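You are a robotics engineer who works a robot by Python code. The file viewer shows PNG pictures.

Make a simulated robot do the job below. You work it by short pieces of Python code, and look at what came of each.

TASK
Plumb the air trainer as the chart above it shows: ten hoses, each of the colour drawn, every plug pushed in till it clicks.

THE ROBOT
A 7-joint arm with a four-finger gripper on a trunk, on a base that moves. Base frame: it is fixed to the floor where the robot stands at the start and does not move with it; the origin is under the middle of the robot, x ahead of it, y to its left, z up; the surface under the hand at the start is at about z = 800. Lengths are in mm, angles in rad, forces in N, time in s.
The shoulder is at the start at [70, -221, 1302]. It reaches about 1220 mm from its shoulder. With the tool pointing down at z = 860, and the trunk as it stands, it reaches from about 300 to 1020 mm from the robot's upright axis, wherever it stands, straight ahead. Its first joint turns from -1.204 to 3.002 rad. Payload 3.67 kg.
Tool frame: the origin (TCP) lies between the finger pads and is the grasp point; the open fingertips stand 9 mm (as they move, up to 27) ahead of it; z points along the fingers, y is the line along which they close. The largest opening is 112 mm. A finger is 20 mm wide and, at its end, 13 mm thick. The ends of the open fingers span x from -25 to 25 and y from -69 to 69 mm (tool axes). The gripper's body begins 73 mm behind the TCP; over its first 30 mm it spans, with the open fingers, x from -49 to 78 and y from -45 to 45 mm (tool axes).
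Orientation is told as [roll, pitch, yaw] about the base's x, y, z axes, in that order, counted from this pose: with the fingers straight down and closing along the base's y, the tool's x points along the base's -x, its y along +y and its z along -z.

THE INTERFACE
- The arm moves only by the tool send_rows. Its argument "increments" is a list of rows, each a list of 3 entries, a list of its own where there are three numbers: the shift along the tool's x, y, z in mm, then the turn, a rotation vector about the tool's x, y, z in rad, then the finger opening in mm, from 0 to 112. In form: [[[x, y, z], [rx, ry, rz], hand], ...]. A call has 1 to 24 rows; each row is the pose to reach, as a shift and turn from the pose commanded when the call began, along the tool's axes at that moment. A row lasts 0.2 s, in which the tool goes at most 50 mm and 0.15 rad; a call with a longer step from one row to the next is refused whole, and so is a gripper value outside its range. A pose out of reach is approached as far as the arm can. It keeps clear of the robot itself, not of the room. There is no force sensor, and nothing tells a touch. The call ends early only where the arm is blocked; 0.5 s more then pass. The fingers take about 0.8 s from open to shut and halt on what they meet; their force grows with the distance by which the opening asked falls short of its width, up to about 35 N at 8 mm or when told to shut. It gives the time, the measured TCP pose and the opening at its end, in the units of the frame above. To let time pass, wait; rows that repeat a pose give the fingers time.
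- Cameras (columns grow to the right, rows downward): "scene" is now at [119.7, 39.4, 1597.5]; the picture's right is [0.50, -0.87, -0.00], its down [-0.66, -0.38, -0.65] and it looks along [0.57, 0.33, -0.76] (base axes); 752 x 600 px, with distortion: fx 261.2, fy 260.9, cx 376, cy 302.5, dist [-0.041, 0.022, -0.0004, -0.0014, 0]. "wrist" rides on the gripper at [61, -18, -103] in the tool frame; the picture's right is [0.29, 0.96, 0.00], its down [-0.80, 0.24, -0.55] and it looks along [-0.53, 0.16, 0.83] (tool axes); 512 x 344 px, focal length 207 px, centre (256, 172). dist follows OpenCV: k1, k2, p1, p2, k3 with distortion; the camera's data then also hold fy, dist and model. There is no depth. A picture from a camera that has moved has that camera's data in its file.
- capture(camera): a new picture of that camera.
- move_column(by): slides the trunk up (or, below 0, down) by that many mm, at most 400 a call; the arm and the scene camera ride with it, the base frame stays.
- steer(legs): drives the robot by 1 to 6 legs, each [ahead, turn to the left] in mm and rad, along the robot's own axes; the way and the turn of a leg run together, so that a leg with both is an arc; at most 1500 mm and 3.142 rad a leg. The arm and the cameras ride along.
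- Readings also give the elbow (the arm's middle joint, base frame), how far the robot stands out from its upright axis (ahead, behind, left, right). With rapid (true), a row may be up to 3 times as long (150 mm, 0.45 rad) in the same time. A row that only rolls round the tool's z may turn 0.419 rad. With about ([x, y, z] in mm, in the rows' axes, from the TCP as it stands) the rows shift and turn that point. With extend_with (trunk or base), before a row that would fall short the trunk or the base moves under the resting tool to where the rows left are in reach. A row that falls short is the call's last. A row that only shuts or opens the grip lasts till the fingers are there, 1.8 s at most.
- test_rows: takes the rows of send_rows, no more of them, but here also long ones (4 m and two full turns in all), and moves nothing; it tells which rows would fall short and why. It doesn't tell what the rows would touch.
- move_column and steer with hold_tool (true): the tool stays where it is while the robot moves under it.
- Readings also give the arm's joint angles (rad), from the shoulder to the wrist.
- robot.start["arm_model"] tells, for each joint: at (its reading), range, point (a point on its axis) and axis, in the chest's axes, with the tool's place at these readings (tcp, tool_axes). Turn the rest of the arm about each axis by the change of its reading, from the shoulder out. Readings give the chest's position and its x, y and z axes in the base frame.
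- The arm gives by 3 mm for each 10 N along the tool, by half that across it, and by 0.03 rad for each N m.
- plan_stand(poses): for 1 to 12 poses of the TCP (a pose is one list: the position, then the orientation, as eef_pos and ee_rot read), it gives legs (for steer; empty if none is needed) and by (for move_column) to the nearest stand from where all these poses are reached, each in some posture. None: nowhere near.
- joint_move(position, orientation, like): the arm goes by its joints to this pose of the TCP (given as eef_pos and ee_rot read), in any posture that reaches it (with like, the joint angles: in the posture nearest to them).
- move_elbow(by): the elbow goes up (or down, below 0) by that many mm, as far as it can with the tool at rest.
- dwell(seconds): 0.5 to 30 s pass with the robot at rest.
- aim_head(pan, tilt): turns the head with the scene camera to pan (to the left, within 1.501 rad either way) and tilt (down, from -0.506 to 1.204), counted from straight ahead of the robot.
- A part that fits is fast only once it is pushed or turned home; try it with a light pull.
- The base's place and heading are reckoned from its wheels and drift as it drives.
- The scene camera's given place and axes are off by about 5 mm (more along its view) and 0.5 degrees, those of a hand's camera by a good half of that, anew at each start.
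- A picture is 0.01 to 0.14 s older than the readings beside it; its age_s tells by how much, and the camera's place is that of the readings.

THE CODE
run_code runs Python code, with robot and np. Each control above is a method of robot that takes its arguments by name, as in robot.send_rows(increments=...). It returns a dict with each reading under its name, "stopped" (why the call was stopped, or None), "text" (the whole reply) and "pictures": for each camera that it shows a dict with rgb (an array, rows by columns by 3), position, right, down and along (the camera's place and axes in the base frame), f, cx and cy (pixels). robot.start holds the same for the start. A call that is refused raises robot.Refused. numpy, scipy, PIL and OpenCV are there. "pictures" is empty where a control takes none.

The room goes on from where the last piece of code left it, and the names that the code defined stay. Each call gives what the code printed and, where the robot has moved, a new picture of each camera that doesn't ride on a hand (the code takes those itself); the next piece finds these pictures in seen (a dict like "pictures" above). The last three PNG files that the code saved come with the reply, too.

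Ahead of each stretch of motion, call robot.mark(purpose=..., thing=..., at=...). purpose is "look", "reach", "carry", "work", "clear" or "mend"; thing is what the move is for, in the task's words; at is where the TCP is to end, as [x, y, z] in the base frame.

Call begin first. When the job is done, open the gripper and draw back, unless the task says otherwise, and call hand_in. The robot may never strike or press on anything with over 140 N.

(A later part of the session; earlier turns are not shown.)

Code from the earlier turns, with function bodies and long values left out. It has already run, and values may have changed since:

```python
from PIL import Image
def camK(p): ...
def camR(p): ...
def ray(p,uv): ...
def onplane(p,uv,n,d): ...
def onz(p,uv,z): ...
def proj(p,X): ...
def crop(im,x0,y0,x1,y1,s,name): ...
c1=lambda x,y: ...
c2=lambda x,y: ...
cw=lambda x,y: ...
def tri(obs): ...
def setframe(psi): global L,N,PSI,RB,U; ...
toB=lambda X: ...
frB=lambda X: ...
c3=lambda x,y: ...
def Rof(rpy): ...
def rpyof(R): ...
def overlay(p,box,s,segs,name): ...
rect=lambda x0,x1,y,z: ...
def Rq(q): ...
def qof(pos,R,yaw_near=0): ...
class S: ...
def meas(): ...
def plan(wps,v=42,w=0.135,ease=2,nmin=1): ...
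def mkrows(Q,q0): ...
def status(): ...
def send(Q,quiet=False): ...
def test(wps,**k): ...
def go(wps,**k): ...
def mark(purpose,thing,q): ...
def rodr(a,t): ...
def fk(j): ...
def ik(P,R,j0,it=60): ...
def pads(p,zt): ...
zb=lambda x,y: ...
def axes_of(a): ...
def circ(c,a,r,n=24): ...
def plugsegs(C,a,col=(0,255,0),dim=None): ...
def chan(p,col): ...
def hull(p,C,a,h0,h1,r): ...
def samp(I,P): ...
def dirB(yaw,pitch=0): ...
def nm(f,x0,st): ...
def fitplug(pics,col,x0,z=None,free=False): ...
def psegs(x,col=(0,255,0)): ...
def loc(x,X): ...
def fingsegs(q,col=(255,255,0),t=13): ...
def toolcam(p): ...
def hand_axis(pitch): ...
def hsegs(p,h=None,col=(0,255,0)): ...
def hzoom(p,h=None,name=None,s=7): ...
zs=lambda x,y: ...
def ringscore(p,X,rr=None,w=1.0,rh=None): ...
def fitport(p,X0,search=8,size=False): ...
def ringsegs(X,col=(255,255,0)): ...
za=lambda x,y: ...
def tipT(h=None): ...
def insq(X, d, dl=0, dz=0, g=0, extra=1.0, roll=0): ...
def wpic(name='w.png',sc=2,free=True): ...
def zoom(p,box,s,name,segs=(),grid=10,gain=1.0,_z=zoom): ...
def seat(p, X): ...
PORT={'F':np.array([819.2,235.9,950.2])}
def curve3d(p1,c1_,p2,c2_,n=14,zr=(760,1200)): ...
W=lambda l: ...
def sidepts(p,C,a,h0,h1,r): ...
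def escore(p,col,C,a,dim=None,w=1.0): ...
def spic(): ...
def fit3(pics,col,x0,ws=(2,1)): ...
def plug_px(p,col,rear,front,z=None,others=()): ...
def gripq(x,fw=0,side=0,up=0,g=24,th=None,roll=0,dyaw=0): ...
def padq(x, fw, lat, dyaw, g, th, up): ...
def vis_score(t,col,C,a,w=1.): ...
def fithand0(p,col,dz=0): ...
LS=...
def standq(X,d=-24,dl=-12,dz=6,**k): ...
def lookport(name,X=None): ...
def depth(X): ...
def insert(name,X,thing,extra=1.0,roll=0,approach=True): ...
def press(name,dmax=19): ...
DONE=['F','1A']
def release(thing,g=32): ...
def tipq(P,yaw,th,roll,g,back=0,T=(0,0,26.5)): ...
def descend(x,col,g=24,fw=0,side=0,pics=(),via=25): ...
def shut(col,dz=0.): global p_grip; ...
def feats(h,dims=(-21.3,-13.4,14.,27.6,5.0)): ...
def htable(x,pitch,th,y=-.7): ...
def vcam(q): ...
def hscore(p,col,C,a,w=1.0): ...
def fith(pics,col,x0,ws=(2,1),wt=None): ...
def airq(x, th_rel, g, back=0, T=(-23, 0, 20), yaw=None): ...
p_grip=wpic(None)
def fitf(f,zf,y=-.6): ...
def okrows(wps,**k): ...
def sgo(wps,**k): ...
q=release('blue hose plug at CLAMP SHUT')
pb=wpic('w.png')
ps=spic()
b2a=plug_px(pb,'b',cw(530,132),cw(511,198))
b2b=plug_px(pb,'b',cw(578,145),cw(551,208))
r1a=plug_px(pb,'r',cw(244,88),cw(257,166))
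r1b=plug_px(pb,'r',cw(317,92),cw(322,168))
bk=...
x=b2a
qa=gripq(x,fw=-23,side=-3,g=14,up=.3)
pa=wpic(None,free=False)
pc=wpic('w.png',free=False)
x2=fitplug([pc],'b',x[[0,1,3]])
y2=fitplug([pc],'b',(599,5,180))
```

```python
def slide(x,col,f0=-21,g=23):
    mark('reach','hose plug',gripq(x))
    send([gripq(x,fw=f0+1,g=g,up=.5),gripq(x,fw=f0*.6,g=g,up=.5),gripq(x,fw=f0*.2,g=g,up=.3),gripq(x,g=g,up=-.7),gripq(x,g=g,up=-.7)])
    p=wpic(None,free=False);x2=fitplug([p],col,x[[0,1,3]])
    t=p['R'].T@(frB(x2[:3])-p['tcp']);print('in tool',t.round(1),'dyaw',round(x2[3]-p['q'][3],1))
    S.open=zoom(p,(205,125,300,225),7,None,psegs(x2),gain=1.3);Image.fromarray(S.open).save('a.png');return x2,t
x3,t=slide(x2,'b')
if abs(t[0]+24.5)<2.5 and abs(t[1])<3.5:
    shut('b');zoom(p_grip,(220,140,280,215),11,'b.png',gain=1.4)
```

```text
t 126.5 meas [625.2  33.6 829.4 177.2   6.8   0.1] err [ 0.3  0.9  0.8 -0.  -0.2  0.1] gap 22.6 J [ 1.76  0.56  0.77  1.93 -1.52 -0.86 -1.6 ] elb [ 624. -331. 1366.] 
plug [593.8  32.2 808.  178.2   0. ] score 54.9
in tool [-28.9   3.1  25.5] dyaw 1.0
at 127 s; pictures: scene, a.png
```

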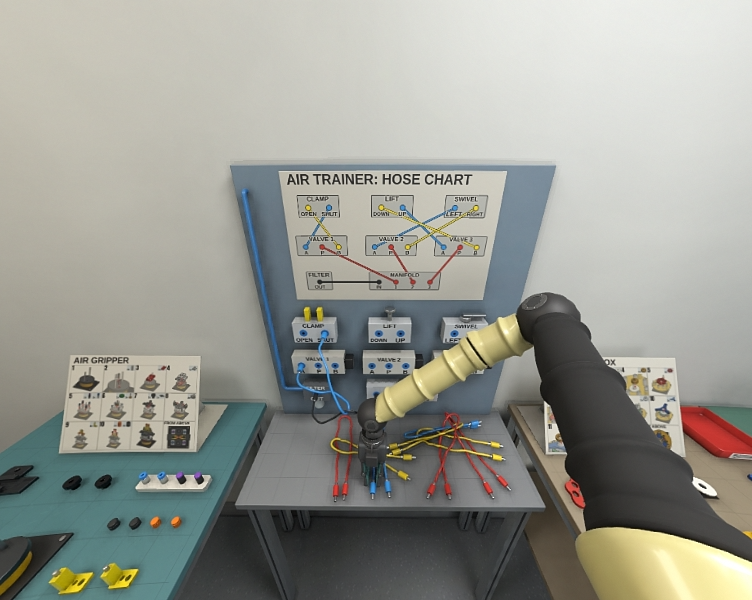

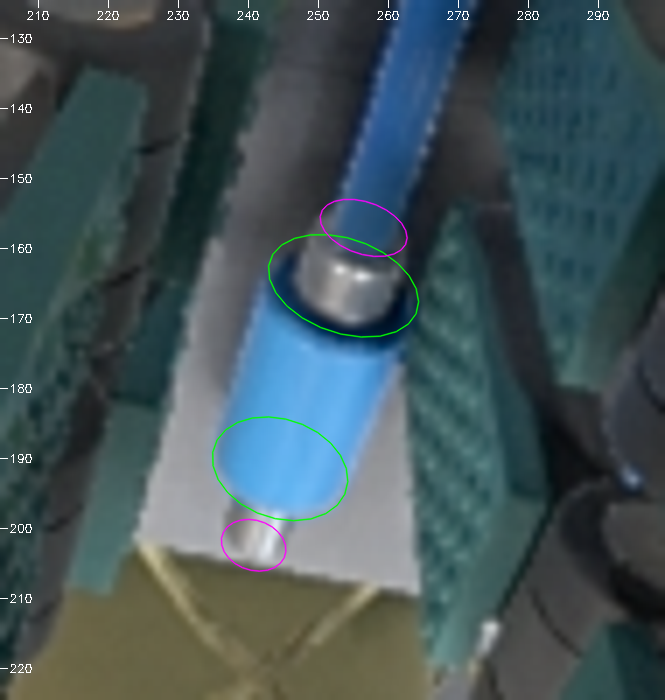

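```python
send([gripq(x3,fw=-2,side=.5,g=23,up=-.3),gripq(x3,fw=.5,side=.5,g=23,up=-.7)],quiet=True)
shut('b');zoom(p_grip,(220,140,280,215),11,'b.png',gain=1.4);
```

```text
t 128.5 meas [620.7  31.5 828.9 178.3   7.1   0. ] err [-0.4  0.7  0.3  0.1  0.1  0. ] gap 15.9 J [ 1.76  0.56  0.76  1.94 -1.52 -0.86 -1.61] elb [ 624. -333. 1366.] 
in hand [-24.   -0.7  24.5   7.1] 44.7
at 129 s; pictures: scene, a.png, b.png
```

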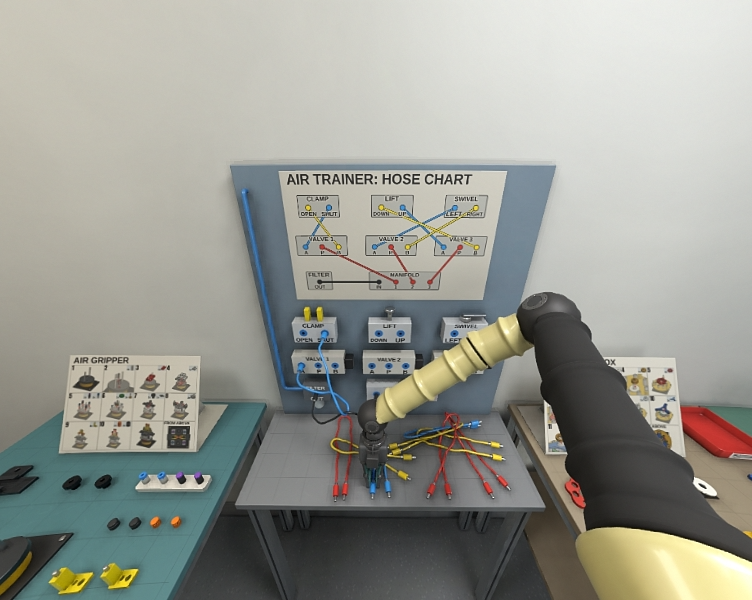

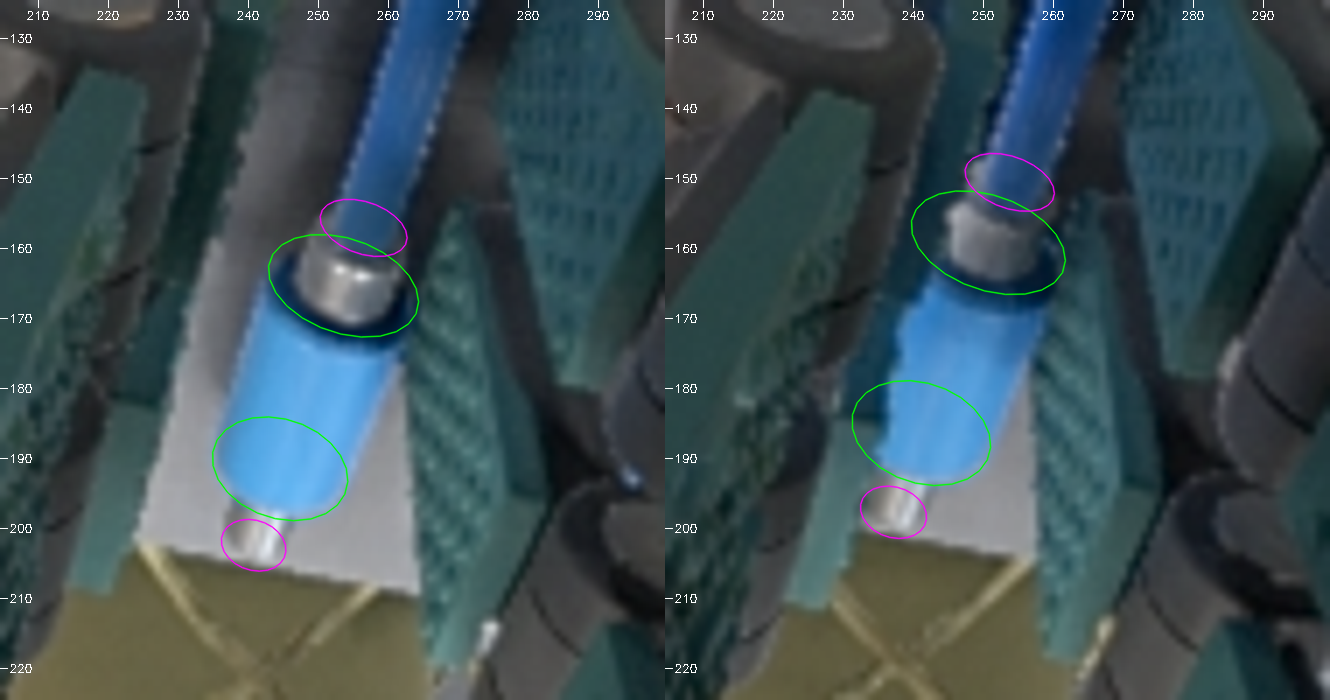

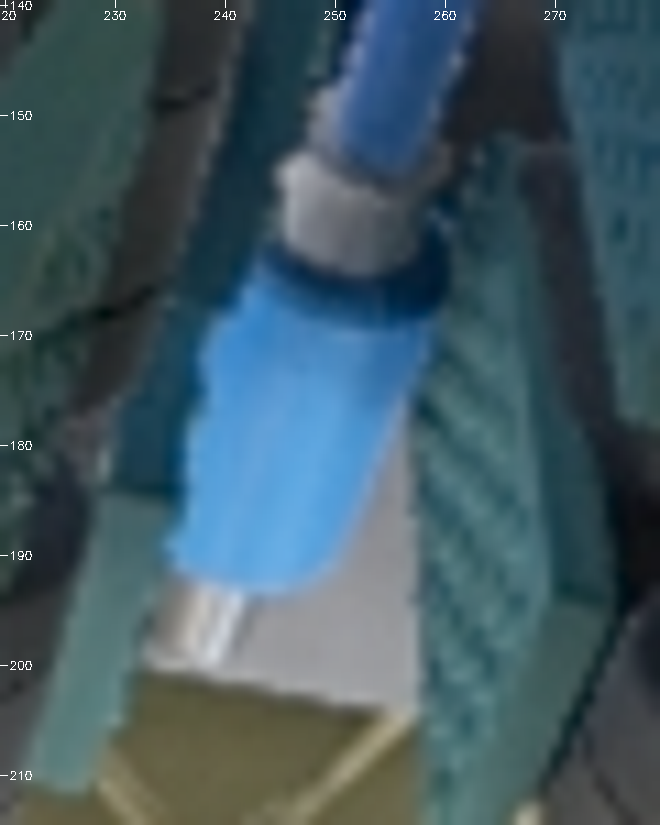

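```python
def ztab(th): return lambda x,p: htable(x,p,th)[2]
fitf([156.3,164.6,169.2,193.6,200.3],ztab(p_grip['q'][4]))
X=PORT['2A']
mark('carry','blue hose plug to VALVE 2 A',insq(X,0))
sgo([(600,32,848,178,7,0,0),(545,34,925,172,5,0,0),(530,36,1050,140,5,0,0)],v=35)
ps=spic();zoom(ps,(300,380,460,550),6,'a.png',gain=1.3);
```

```text
hand [-23.6  -0.6  23.9   9.5] [ 0.   0.2 -0.2  0.  -0. ] tip [-51.3  -0.6  28.5]
t 131.3 meas [ 528.5   36.6 1049.5  140.     4.9   -0.2] err [-1.5  0.6 -0.5 -0.  -0.1 -0.2] gap 15.9 J [ 2.14  0.67  0.86  2.31 -1.37 -0.98 -0.79] elb [ 560. -396. 1508.]
at 132 s; pictures: scene, a.png
```

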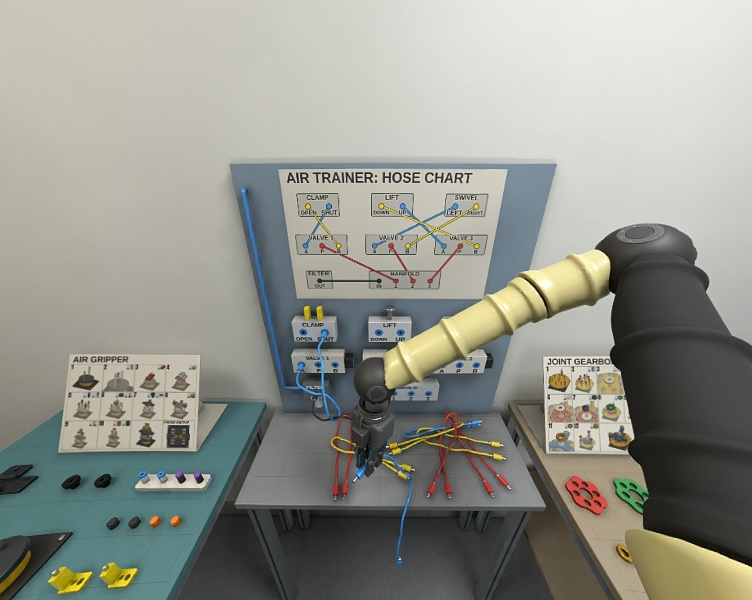

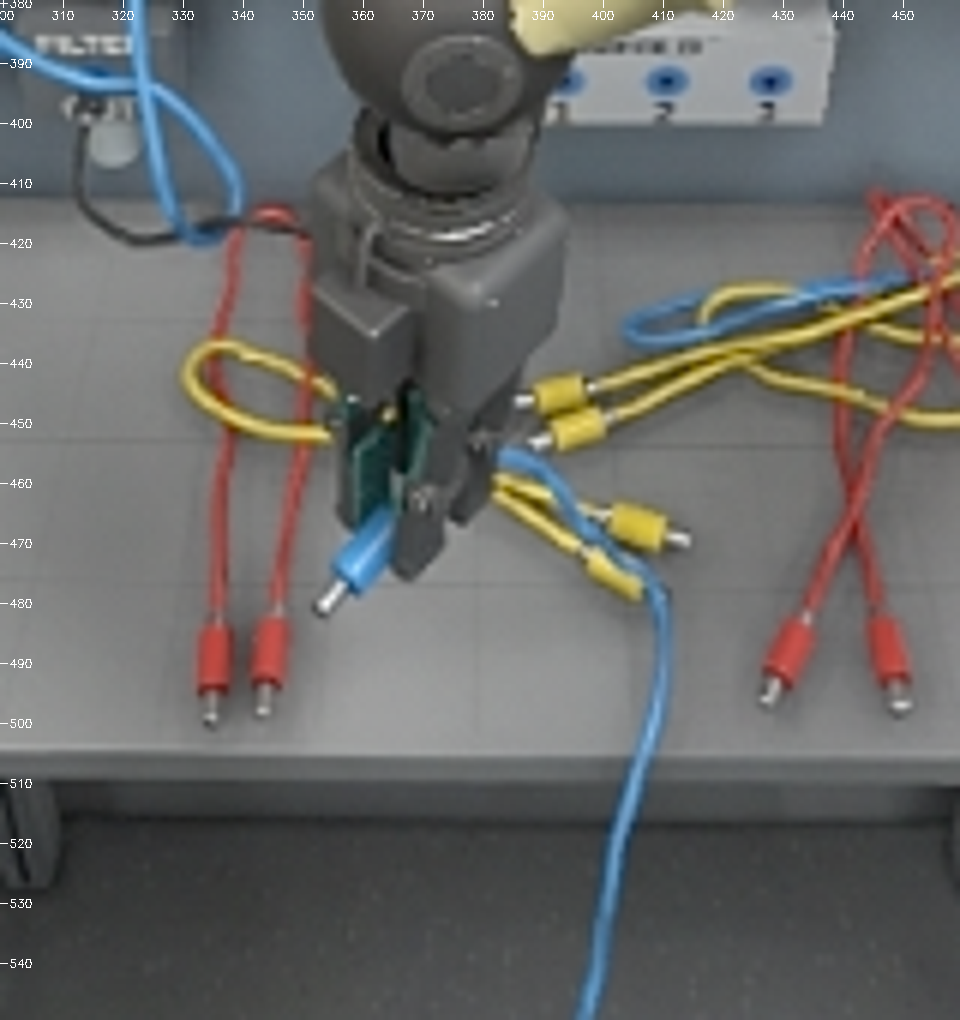

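```python
PORT['2A']=np.array([820.3,40.,1075.])
for k,n_ in(('2P',820.7),('2B',821.1),('3A',822.),('3P',822.4),('3B',822.8),('L_DOWN',820.4),('L_UP',821),('S_LEFT',822.2),('S_RIGHT',822.6)):
    PORT[k]=np.array([n_,LS[k]+.8,1075. if k[0] in '23' else 1199.8])
X=PORT['2A']
sgo([(585,38,1105,85,6,0,0),(680,32,1112,20,9,0,0),standq(X,extra=.3)])
pa,X2,X3=lookport('2A')
```

```text
t 139.7 meas [ 740.6   30.2 1098.9    0.5    9.9   -0.1] err [-0.3  1.9 -1.5  0.2  0.1 -0.1] gap 15.9 J [ 2.32  0.5   0.61  1.95 -1.26 -0.87  1.34] elb [ 533. -323. 1597.] 
2A prior [ 820.3   40.  1075. ] on face [ 820.3   39.4 1075.5] on row [ 820.9   39.5 1075. ] score 105
hand shift [ 0.6  0.1 -0.7] 27
at 140 s; pictures: scene, w.png, a.png
```

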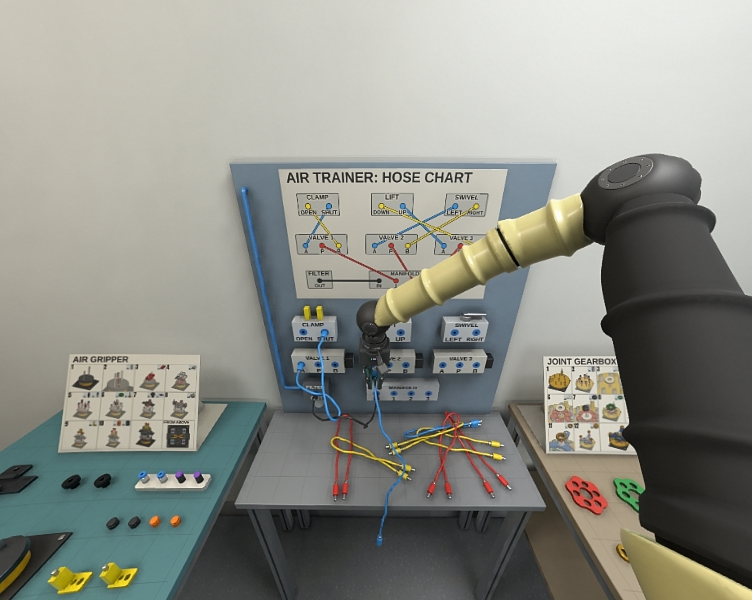

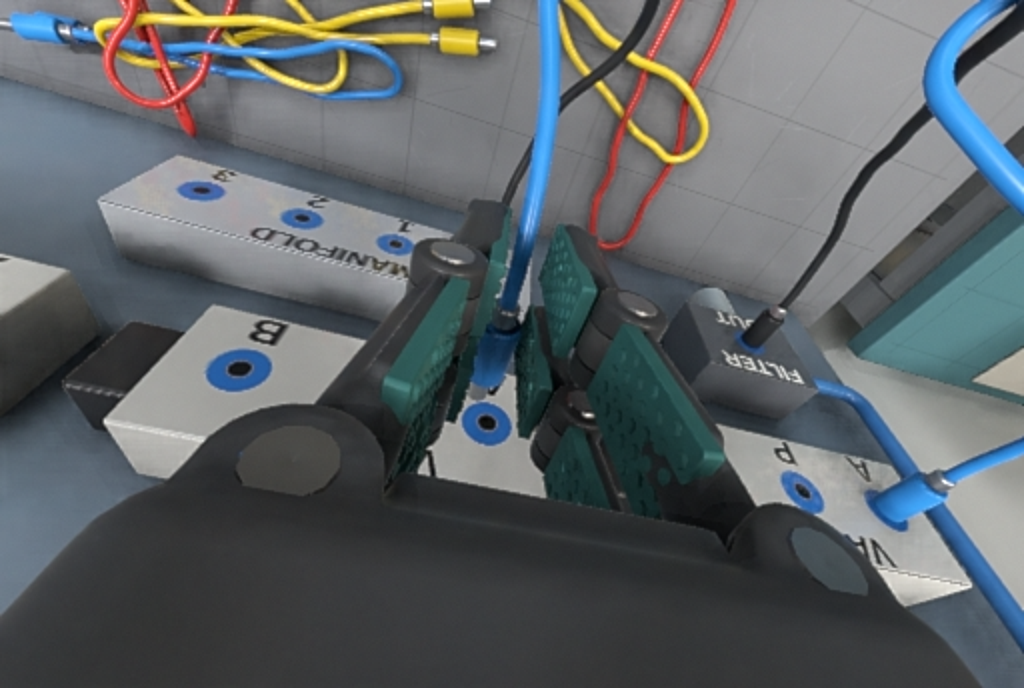

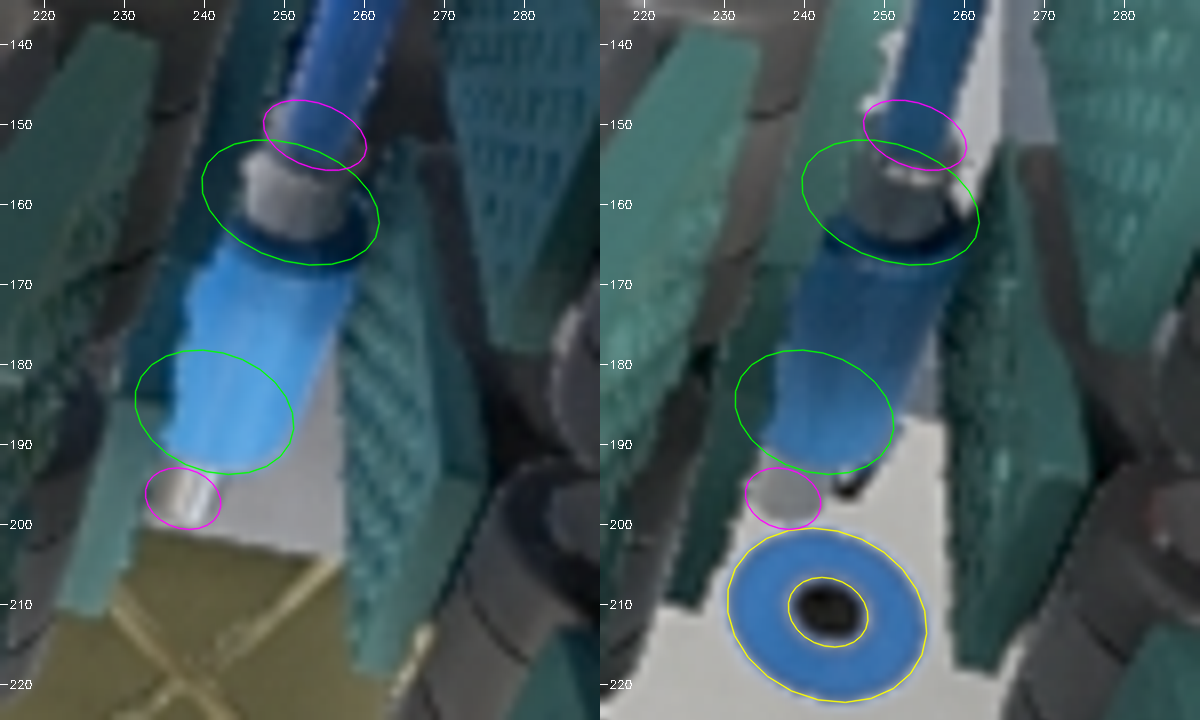

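```python
insert('2A',(X2+X3+PORT['2A'])/3,'blue hose plug into VALVE 2 A',extra=.4)
ps=spic();zoom(ps,(300,380,530,560),5,'b.png',gain=1.3);
```

```text
entry: tip at [ 2.5  2.5 -0.8]
pressed: tip at [14.1  1.3  0.5] seat (np.float64(13.9), np.float64(37.1)) tilt err -0.4
pulled to 10.3 : tip at [14.   0.  -0.6] seat (np.float64(13.3), np.float64(37.0))
HOLDS port est [ 822.    40.3 1075.1]
at 145 s; pictures: scene, a.png, b.png
```

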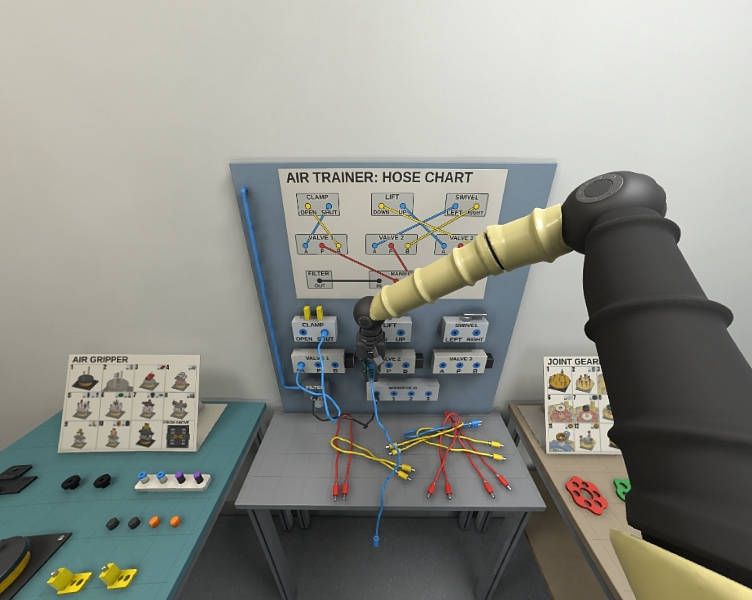

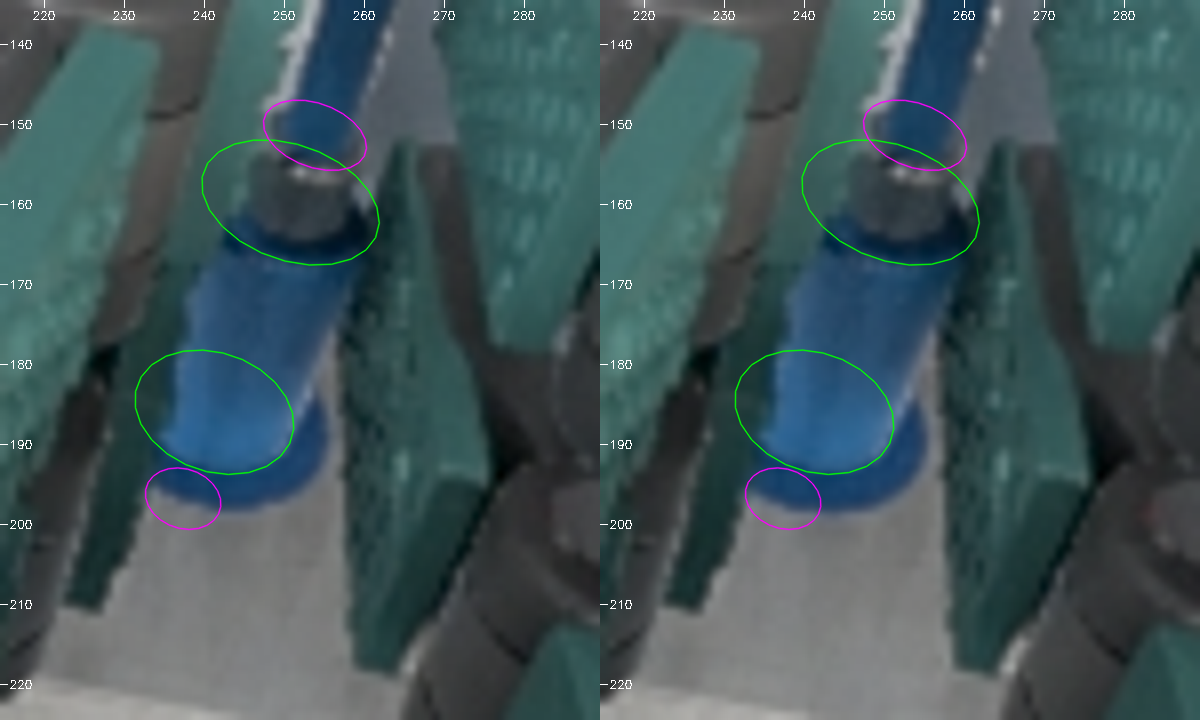

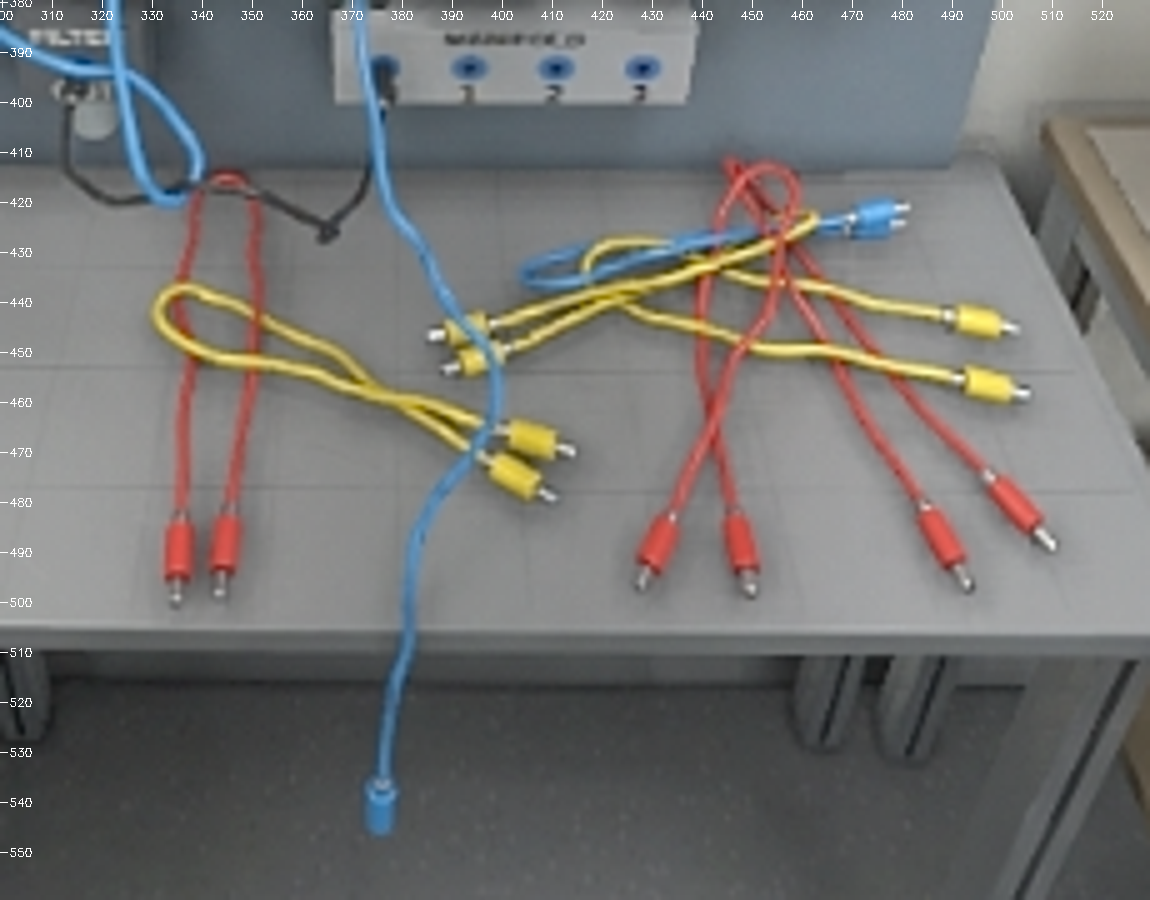

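```python
DONE.append('2A')
q=release('blue hose plug at VALVE 2 A')
mark('reach','left red hose plug',(613,142,830))
sgo([q+[-10,0,20,0,0,0,0],(710,42,1140,10,9,0,32),(580,85,1110,70,6,0,26),(520,140,1000,140,6,0,22),(560,140,885,183,7,0,20)])
pb=wpic('w.png')
r1a=fitplug([pb],'r',r1a[[0,1,3]]);r1b=fitplug([pb],'r',r1b[[0,1,3]]);print(loc(r1a,frB(r1b[:3])))
x=r1a;qa=gripq(x,fw=-22,side=-1.5,g=15)
zoom(pb,(215,0,345,150),7,'a.png',psegs(r1a)+psegs(r1b)+fingsegs(qa),gain=1.3);
```

```text
t 152.4 meas [559.8 138.9 886.6 182.9   7.3   0.1] err [-0.2 -1.1  1.6 -0.1  0.3  0.1] gap 20.5 J [ 1.81  0.4   0.88  2.   -1.45 -0.92 -1.49] elb [ 638. -241. 1390.] 
plug [ 585.4  141.4  808.  -174.3    0. ] score 64.3
plug [ 589.6  114.9  808.  -180.5    0. ] score 58.4
[-1.525 26.794  0.   ]
at 152 s; pictures: scene, w.png, a.png
```

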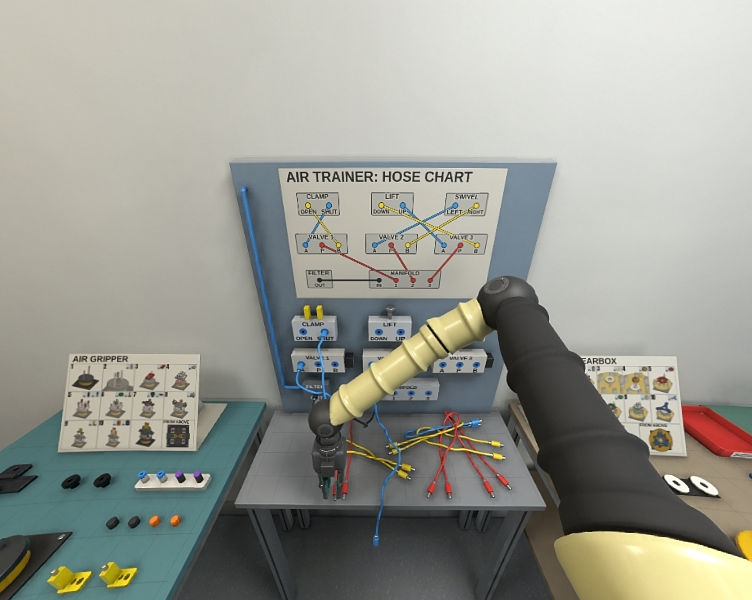

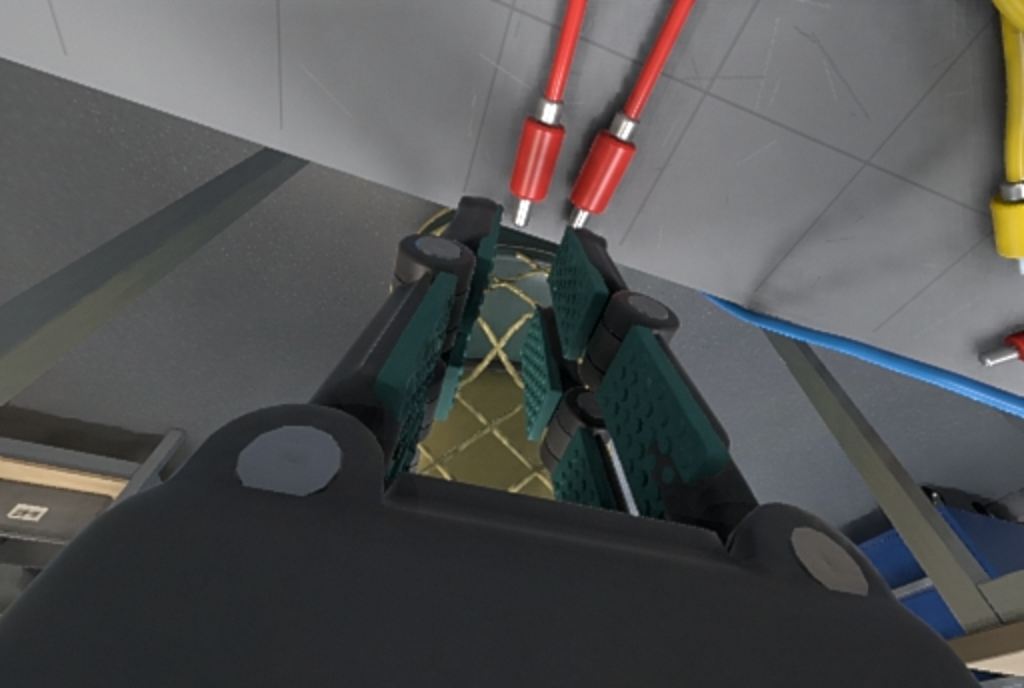

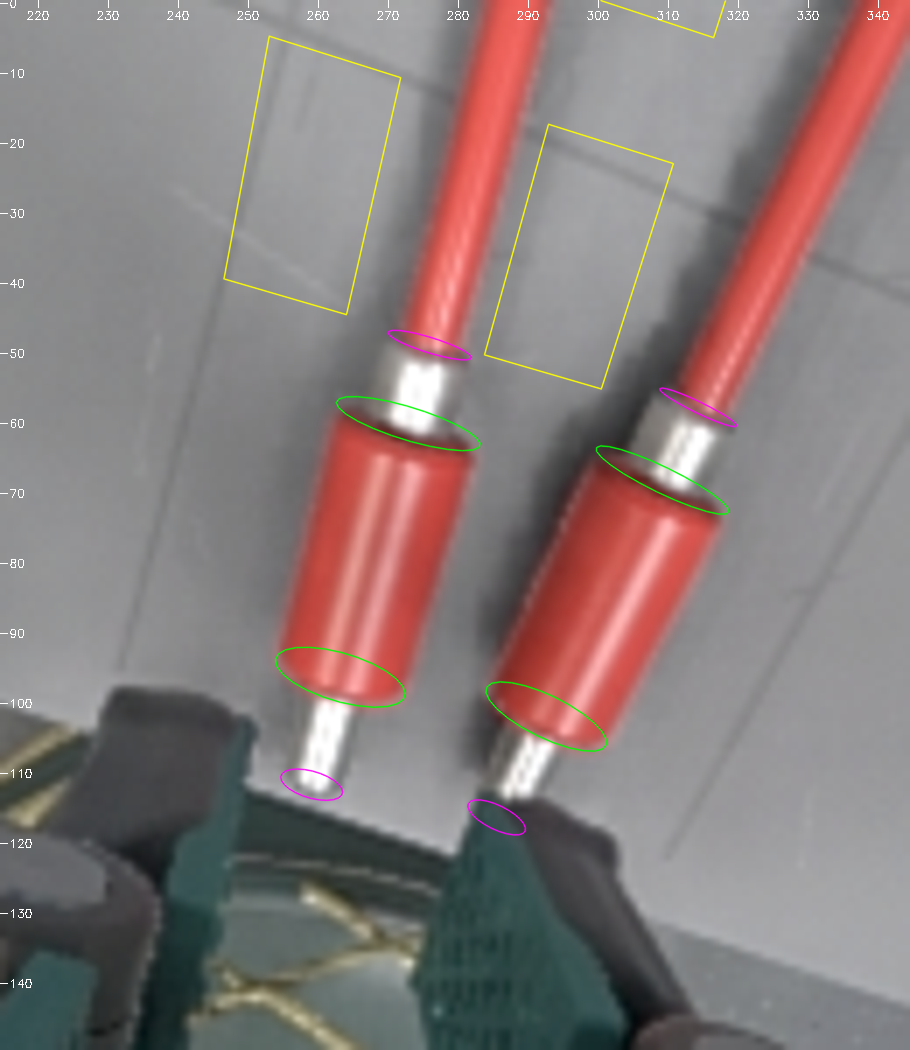

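```python
x=r1a.copy();x[3]+=360;x[3]-=.7
go([gripq(x,fw=-8,side=-1,g=18,up=28),gripq(x,fw=-17,side=-1,g=18,up=16),gripq(x,fw=-17.5,side=-1,g=18,up=.3)],v=25)
send([gripq(x,fw=-17.5,side=0,g=37,up=.3)],quiet=True)
p=wpic(None,free=False);x2=fitplug([p],'r',x[[0,1,3]])
x3,t=slide(x2,'r',f0=-17.5,g=23)
if abs(t[0]+24.5)<2.5 and abs(t[1])<3.5:
    shut('r');zoom(p_grip,(220,140,280,215),11,'b.png',gain=1.4)
```

```text
t 154.1 meas [629.  145.7 830.6 184.7   7.    0.2] err [-1.4 -0.7  1.  -0.3 -0.   0.2] gap 18.3 J [ 1.71  0.38  0.88  1.8  -1.43 -0.93 -1.68] elb [ 643. -234. 1342.] 
plug [585.  141.6 808.  185.8   0. ] score 67.9
t 157.2 meas [613.1 144.3 829.4 185.7   6.7   0.1] err [ 0.4 -0.   0.8 -0.  -0.3  0.1] gap 22.5 J [ 1.72  0.38  0.86  1.83 -1.46 -0.91 -1.66] elb [ 641. -233. 1346.] 
plug [585.9 141.  808.  186.1   0. ] score 56.7
in tool [-24.8   1.   24.7] dyaw 0.4
t 159.2 meas [612.5 144.1 829.1 185.8   7.    0. ] err [-0.2 -0.3  0.5  0.1 -0.   0. ] gap 16.0 J [ 1.71  0.38  0.87  1.83 -1.45 -0.91 -1.66] elb [ 643. -232. 1343.] 
in hand [-24.2  -1.   24.5   7. ] 51.3
at 160 s; pictures: scene, a.png, b.png
```

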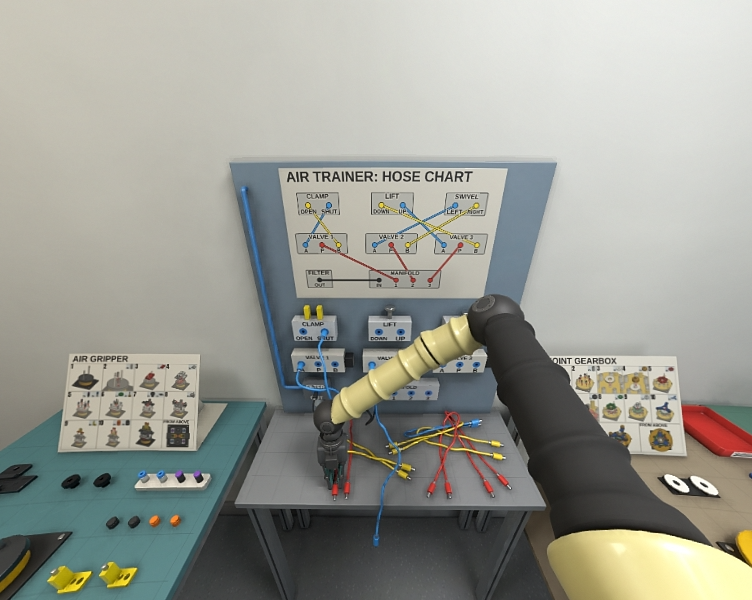

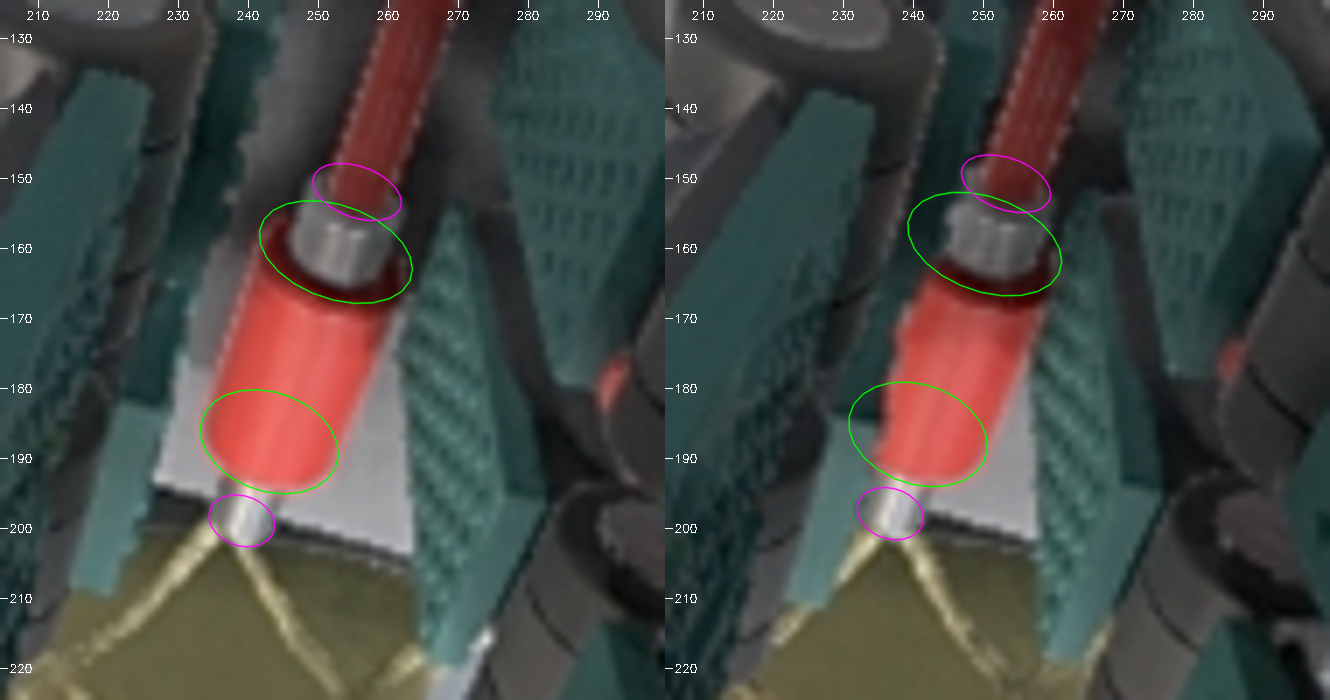

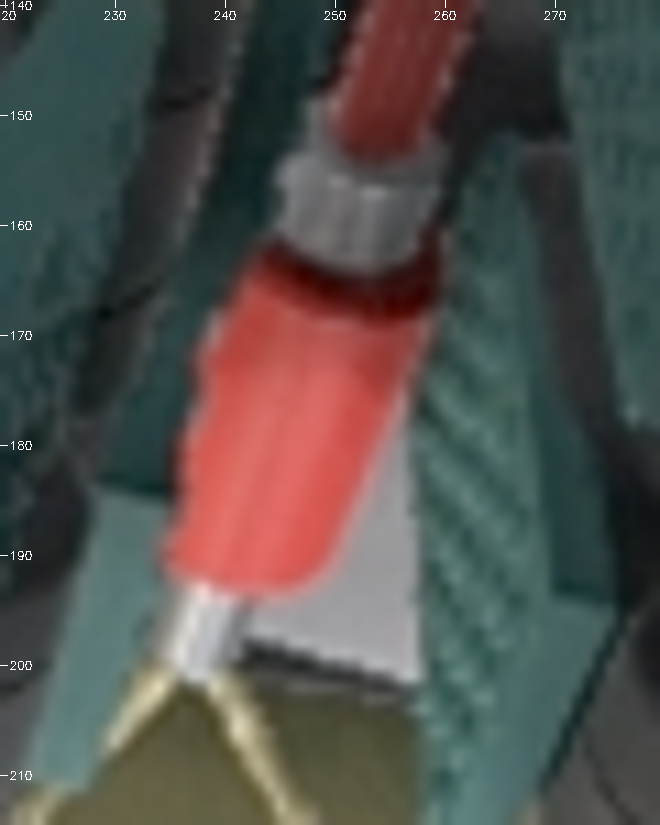

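```python
fitf([155.8,164.4,168.5,193.9,201.5],ztab(p_grip['q'][4]),y=-.8)
X=PORT['1P']
mark('carry','red hose plug to VALVE 1 P',insq(X,0))
sgo([(592,143,848,185,7,0,0),(540,150,925,178,5,0,0),(525,200,1090,140,5,0,0)],v=35)
ps=spic();zoom(ps,(260,380,440,560),6,'a.png',gain=1.3);
```

```text
hand [-24.4  -0.8  24.5   7.1] [-0.1  0.  -0.   0.2 -0.1] tip [-52.2  -0.8  28. ]
t 164.0 meas [ 523.7  200.7 1089.3  139.9    4.9    0. ] err [-1.3  0.7 -0.7 -0.1 -0.1  0. ] gap 16.0 J [ 2.09  0.37  1.04  2.09 -1.21 -1.01 -0.7 ] elb [ 589. -238. 1533.]
at 165 s; pictures: scene, a.png
```

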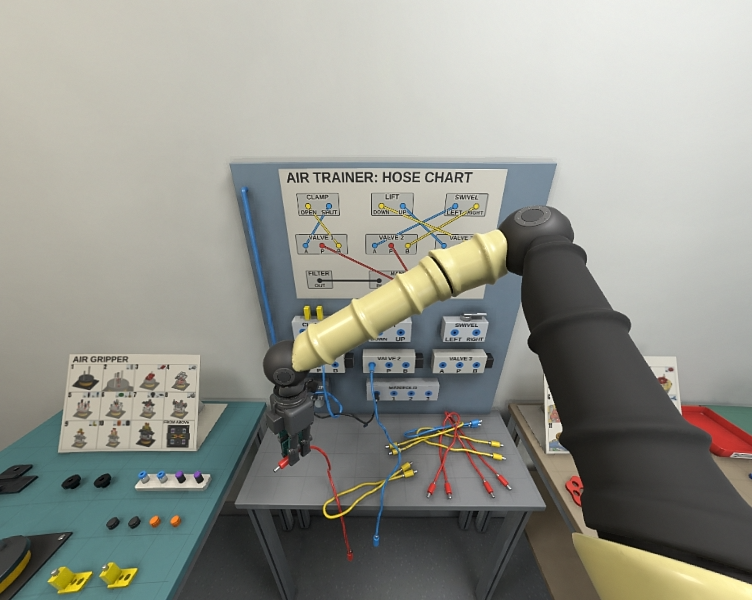

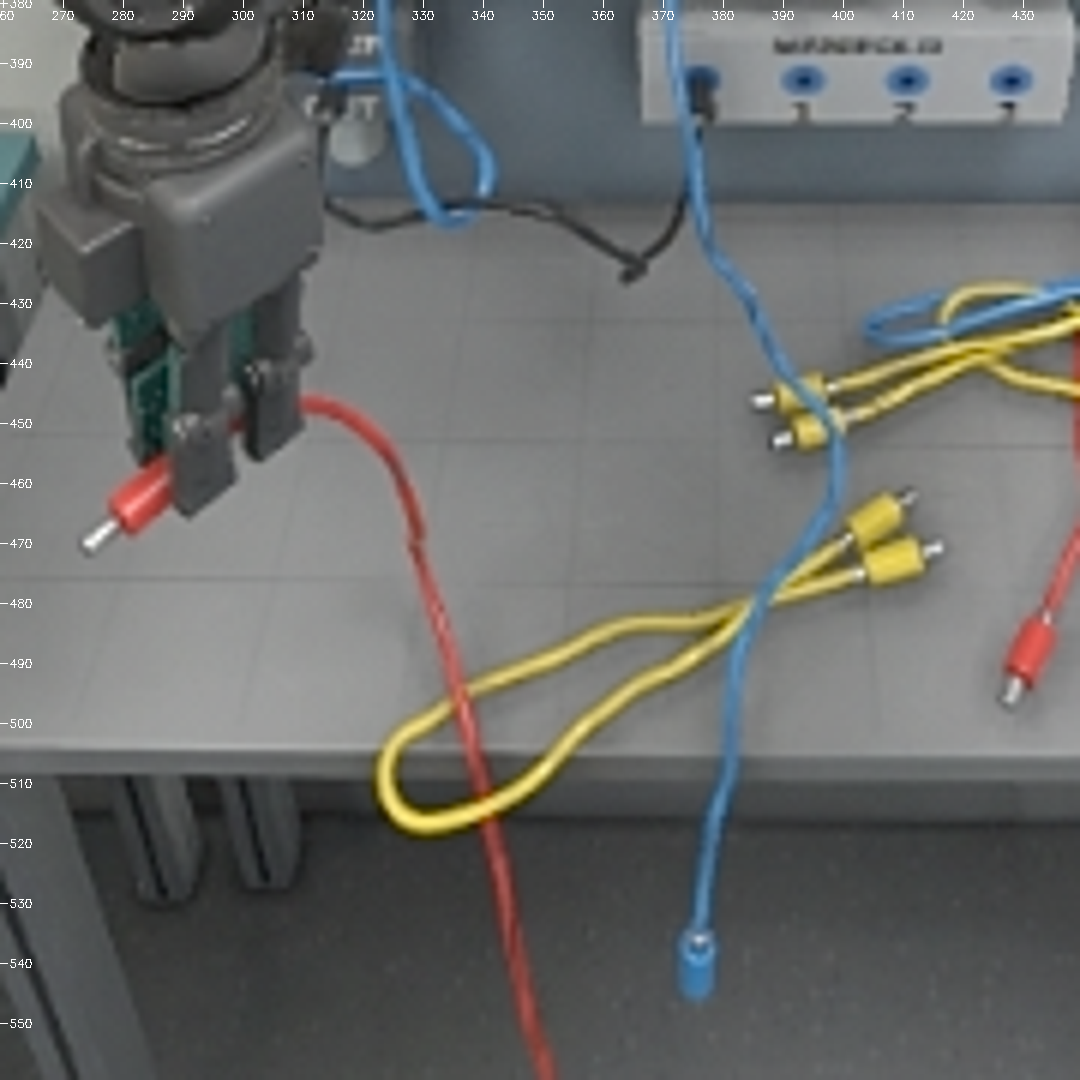

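```python
sgo([(535,212,1220,118,5,0,0),(570,215,1370,88,5,0,0)],v=32)
ps=spic();zoom(ps,(240,380,440,560),5,'a.png',gain=1.3);pa=wpic('w.png')
```

```text
t 169.5 meas [ 569.8  215.3 1371.3   88.1    4.8    0.2] err [-0.2  0.3  1.3  0.1 -0.2  0.2] gap 15.6 J [ 2.44  0.38  1.12  1.85 -0.79 -1.27 -0.09] elb [ 481. -269. 1672.]
at 171 s; pictures: scene, a.png, w.png
```

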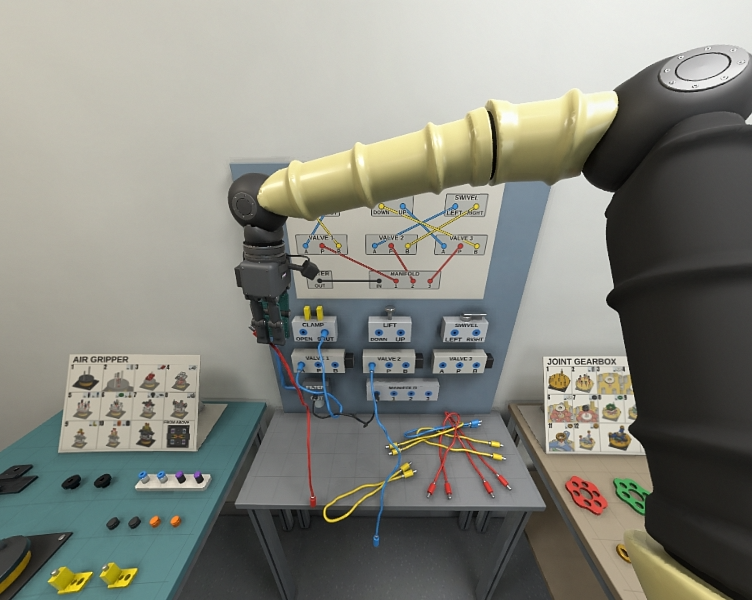

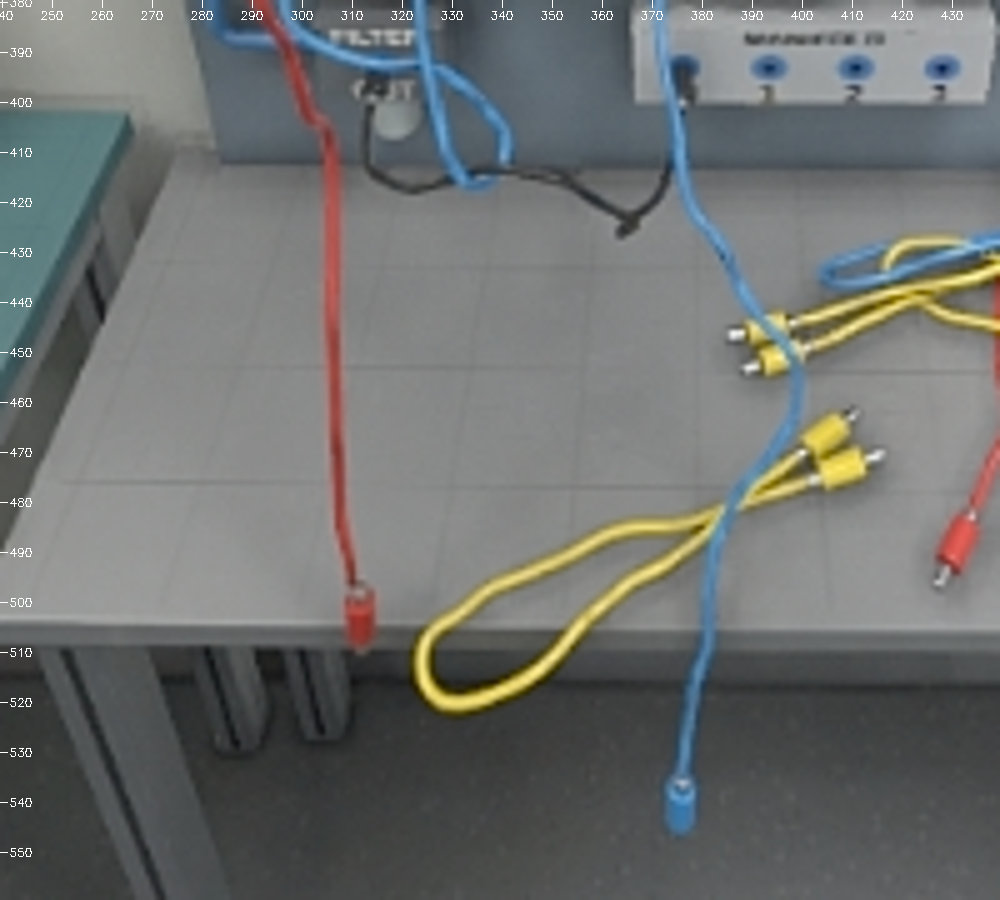

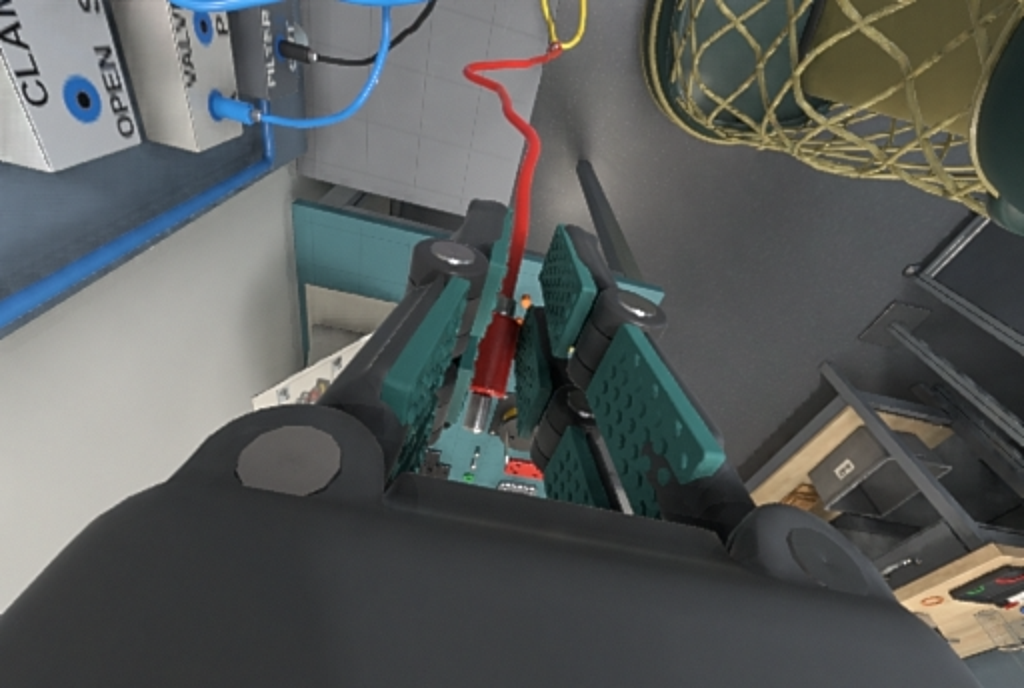

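```python
t=toolcam(pa)
def hs(h,w=1.):
    P,Nn=hull(t,h[:3],hand_axis(h[3]),-14,14,7.8);I=chan(t,'r');m=~((Nn@[-.94,-.33])>0.55);return np.mean((samp(I,P-w*Nn)-samp(I,P+w*Nn))[m])
best=None
for p0_ in(-20,-35,-50):
    y,v=nm(lambda y:-hs(np.array([y[0],-.8,y[1],y[2]])),[-22,20,p0_],[2,2,5]);print(y,v)
    if best is None or v<best[1]:best=(y,v)
h=np.array([best[0][0],-.8,best[0][1],best[0][2]])
zoom(t,(215,130,290,230),9,'a.png',plugsegs(h[:3],hand_axis(h[3])),gain=1.6);
```

```text
[-22.161  18.809 -27.613] -43.42451815810963
[-22.16   18.81  -27.643] -43.424556926979356
[-23.786  19.758 -45.49 ] -42.024852628223506
at 171 s; pictures: a.png
```

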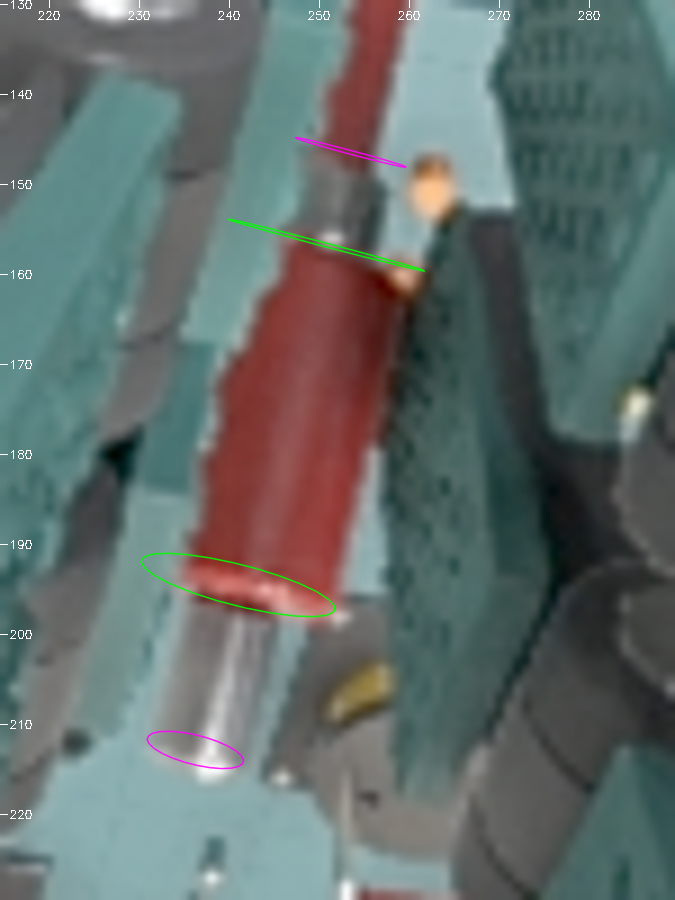

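```python
S.hand=np.array([-22.4,-.8,19,-30.])
mark('mend','red hose plug, turned in the fingers',(781,250,1180))
sgo([(530,245,1330,62,6,0,0),(525,256,1190,25,9,0,0),(620,254,1152,6,12,0,0),(755,250,1150,0,12,0,0)],v=36)
pa=wpic('w.png');ps=spic()
edge=[(frB(np.array([[819.2,150,1166],[819.2,280,1166]])),(255,255,0))]
zoom(pa,(200,130,310,240),8,'a.png',edge+[(pa['tcp']+a@pa['R'].T,c) for a,c in hsegs(pa)],gain=1.4);
```

```text
t 176.1 meas [ 753.5  252.1 1151.4    0.2   11.9   -0.1] err [-1.5  2.1  1.4  0.2 -0.1 -0.1] gap 15.6 J [ 2.37 -0.03  0.55  1.63 -0.72 -0.77  1.17] elb [ 483.  -66. 1654.]
at 177 s; pictures: scene, w.png, a.png
```

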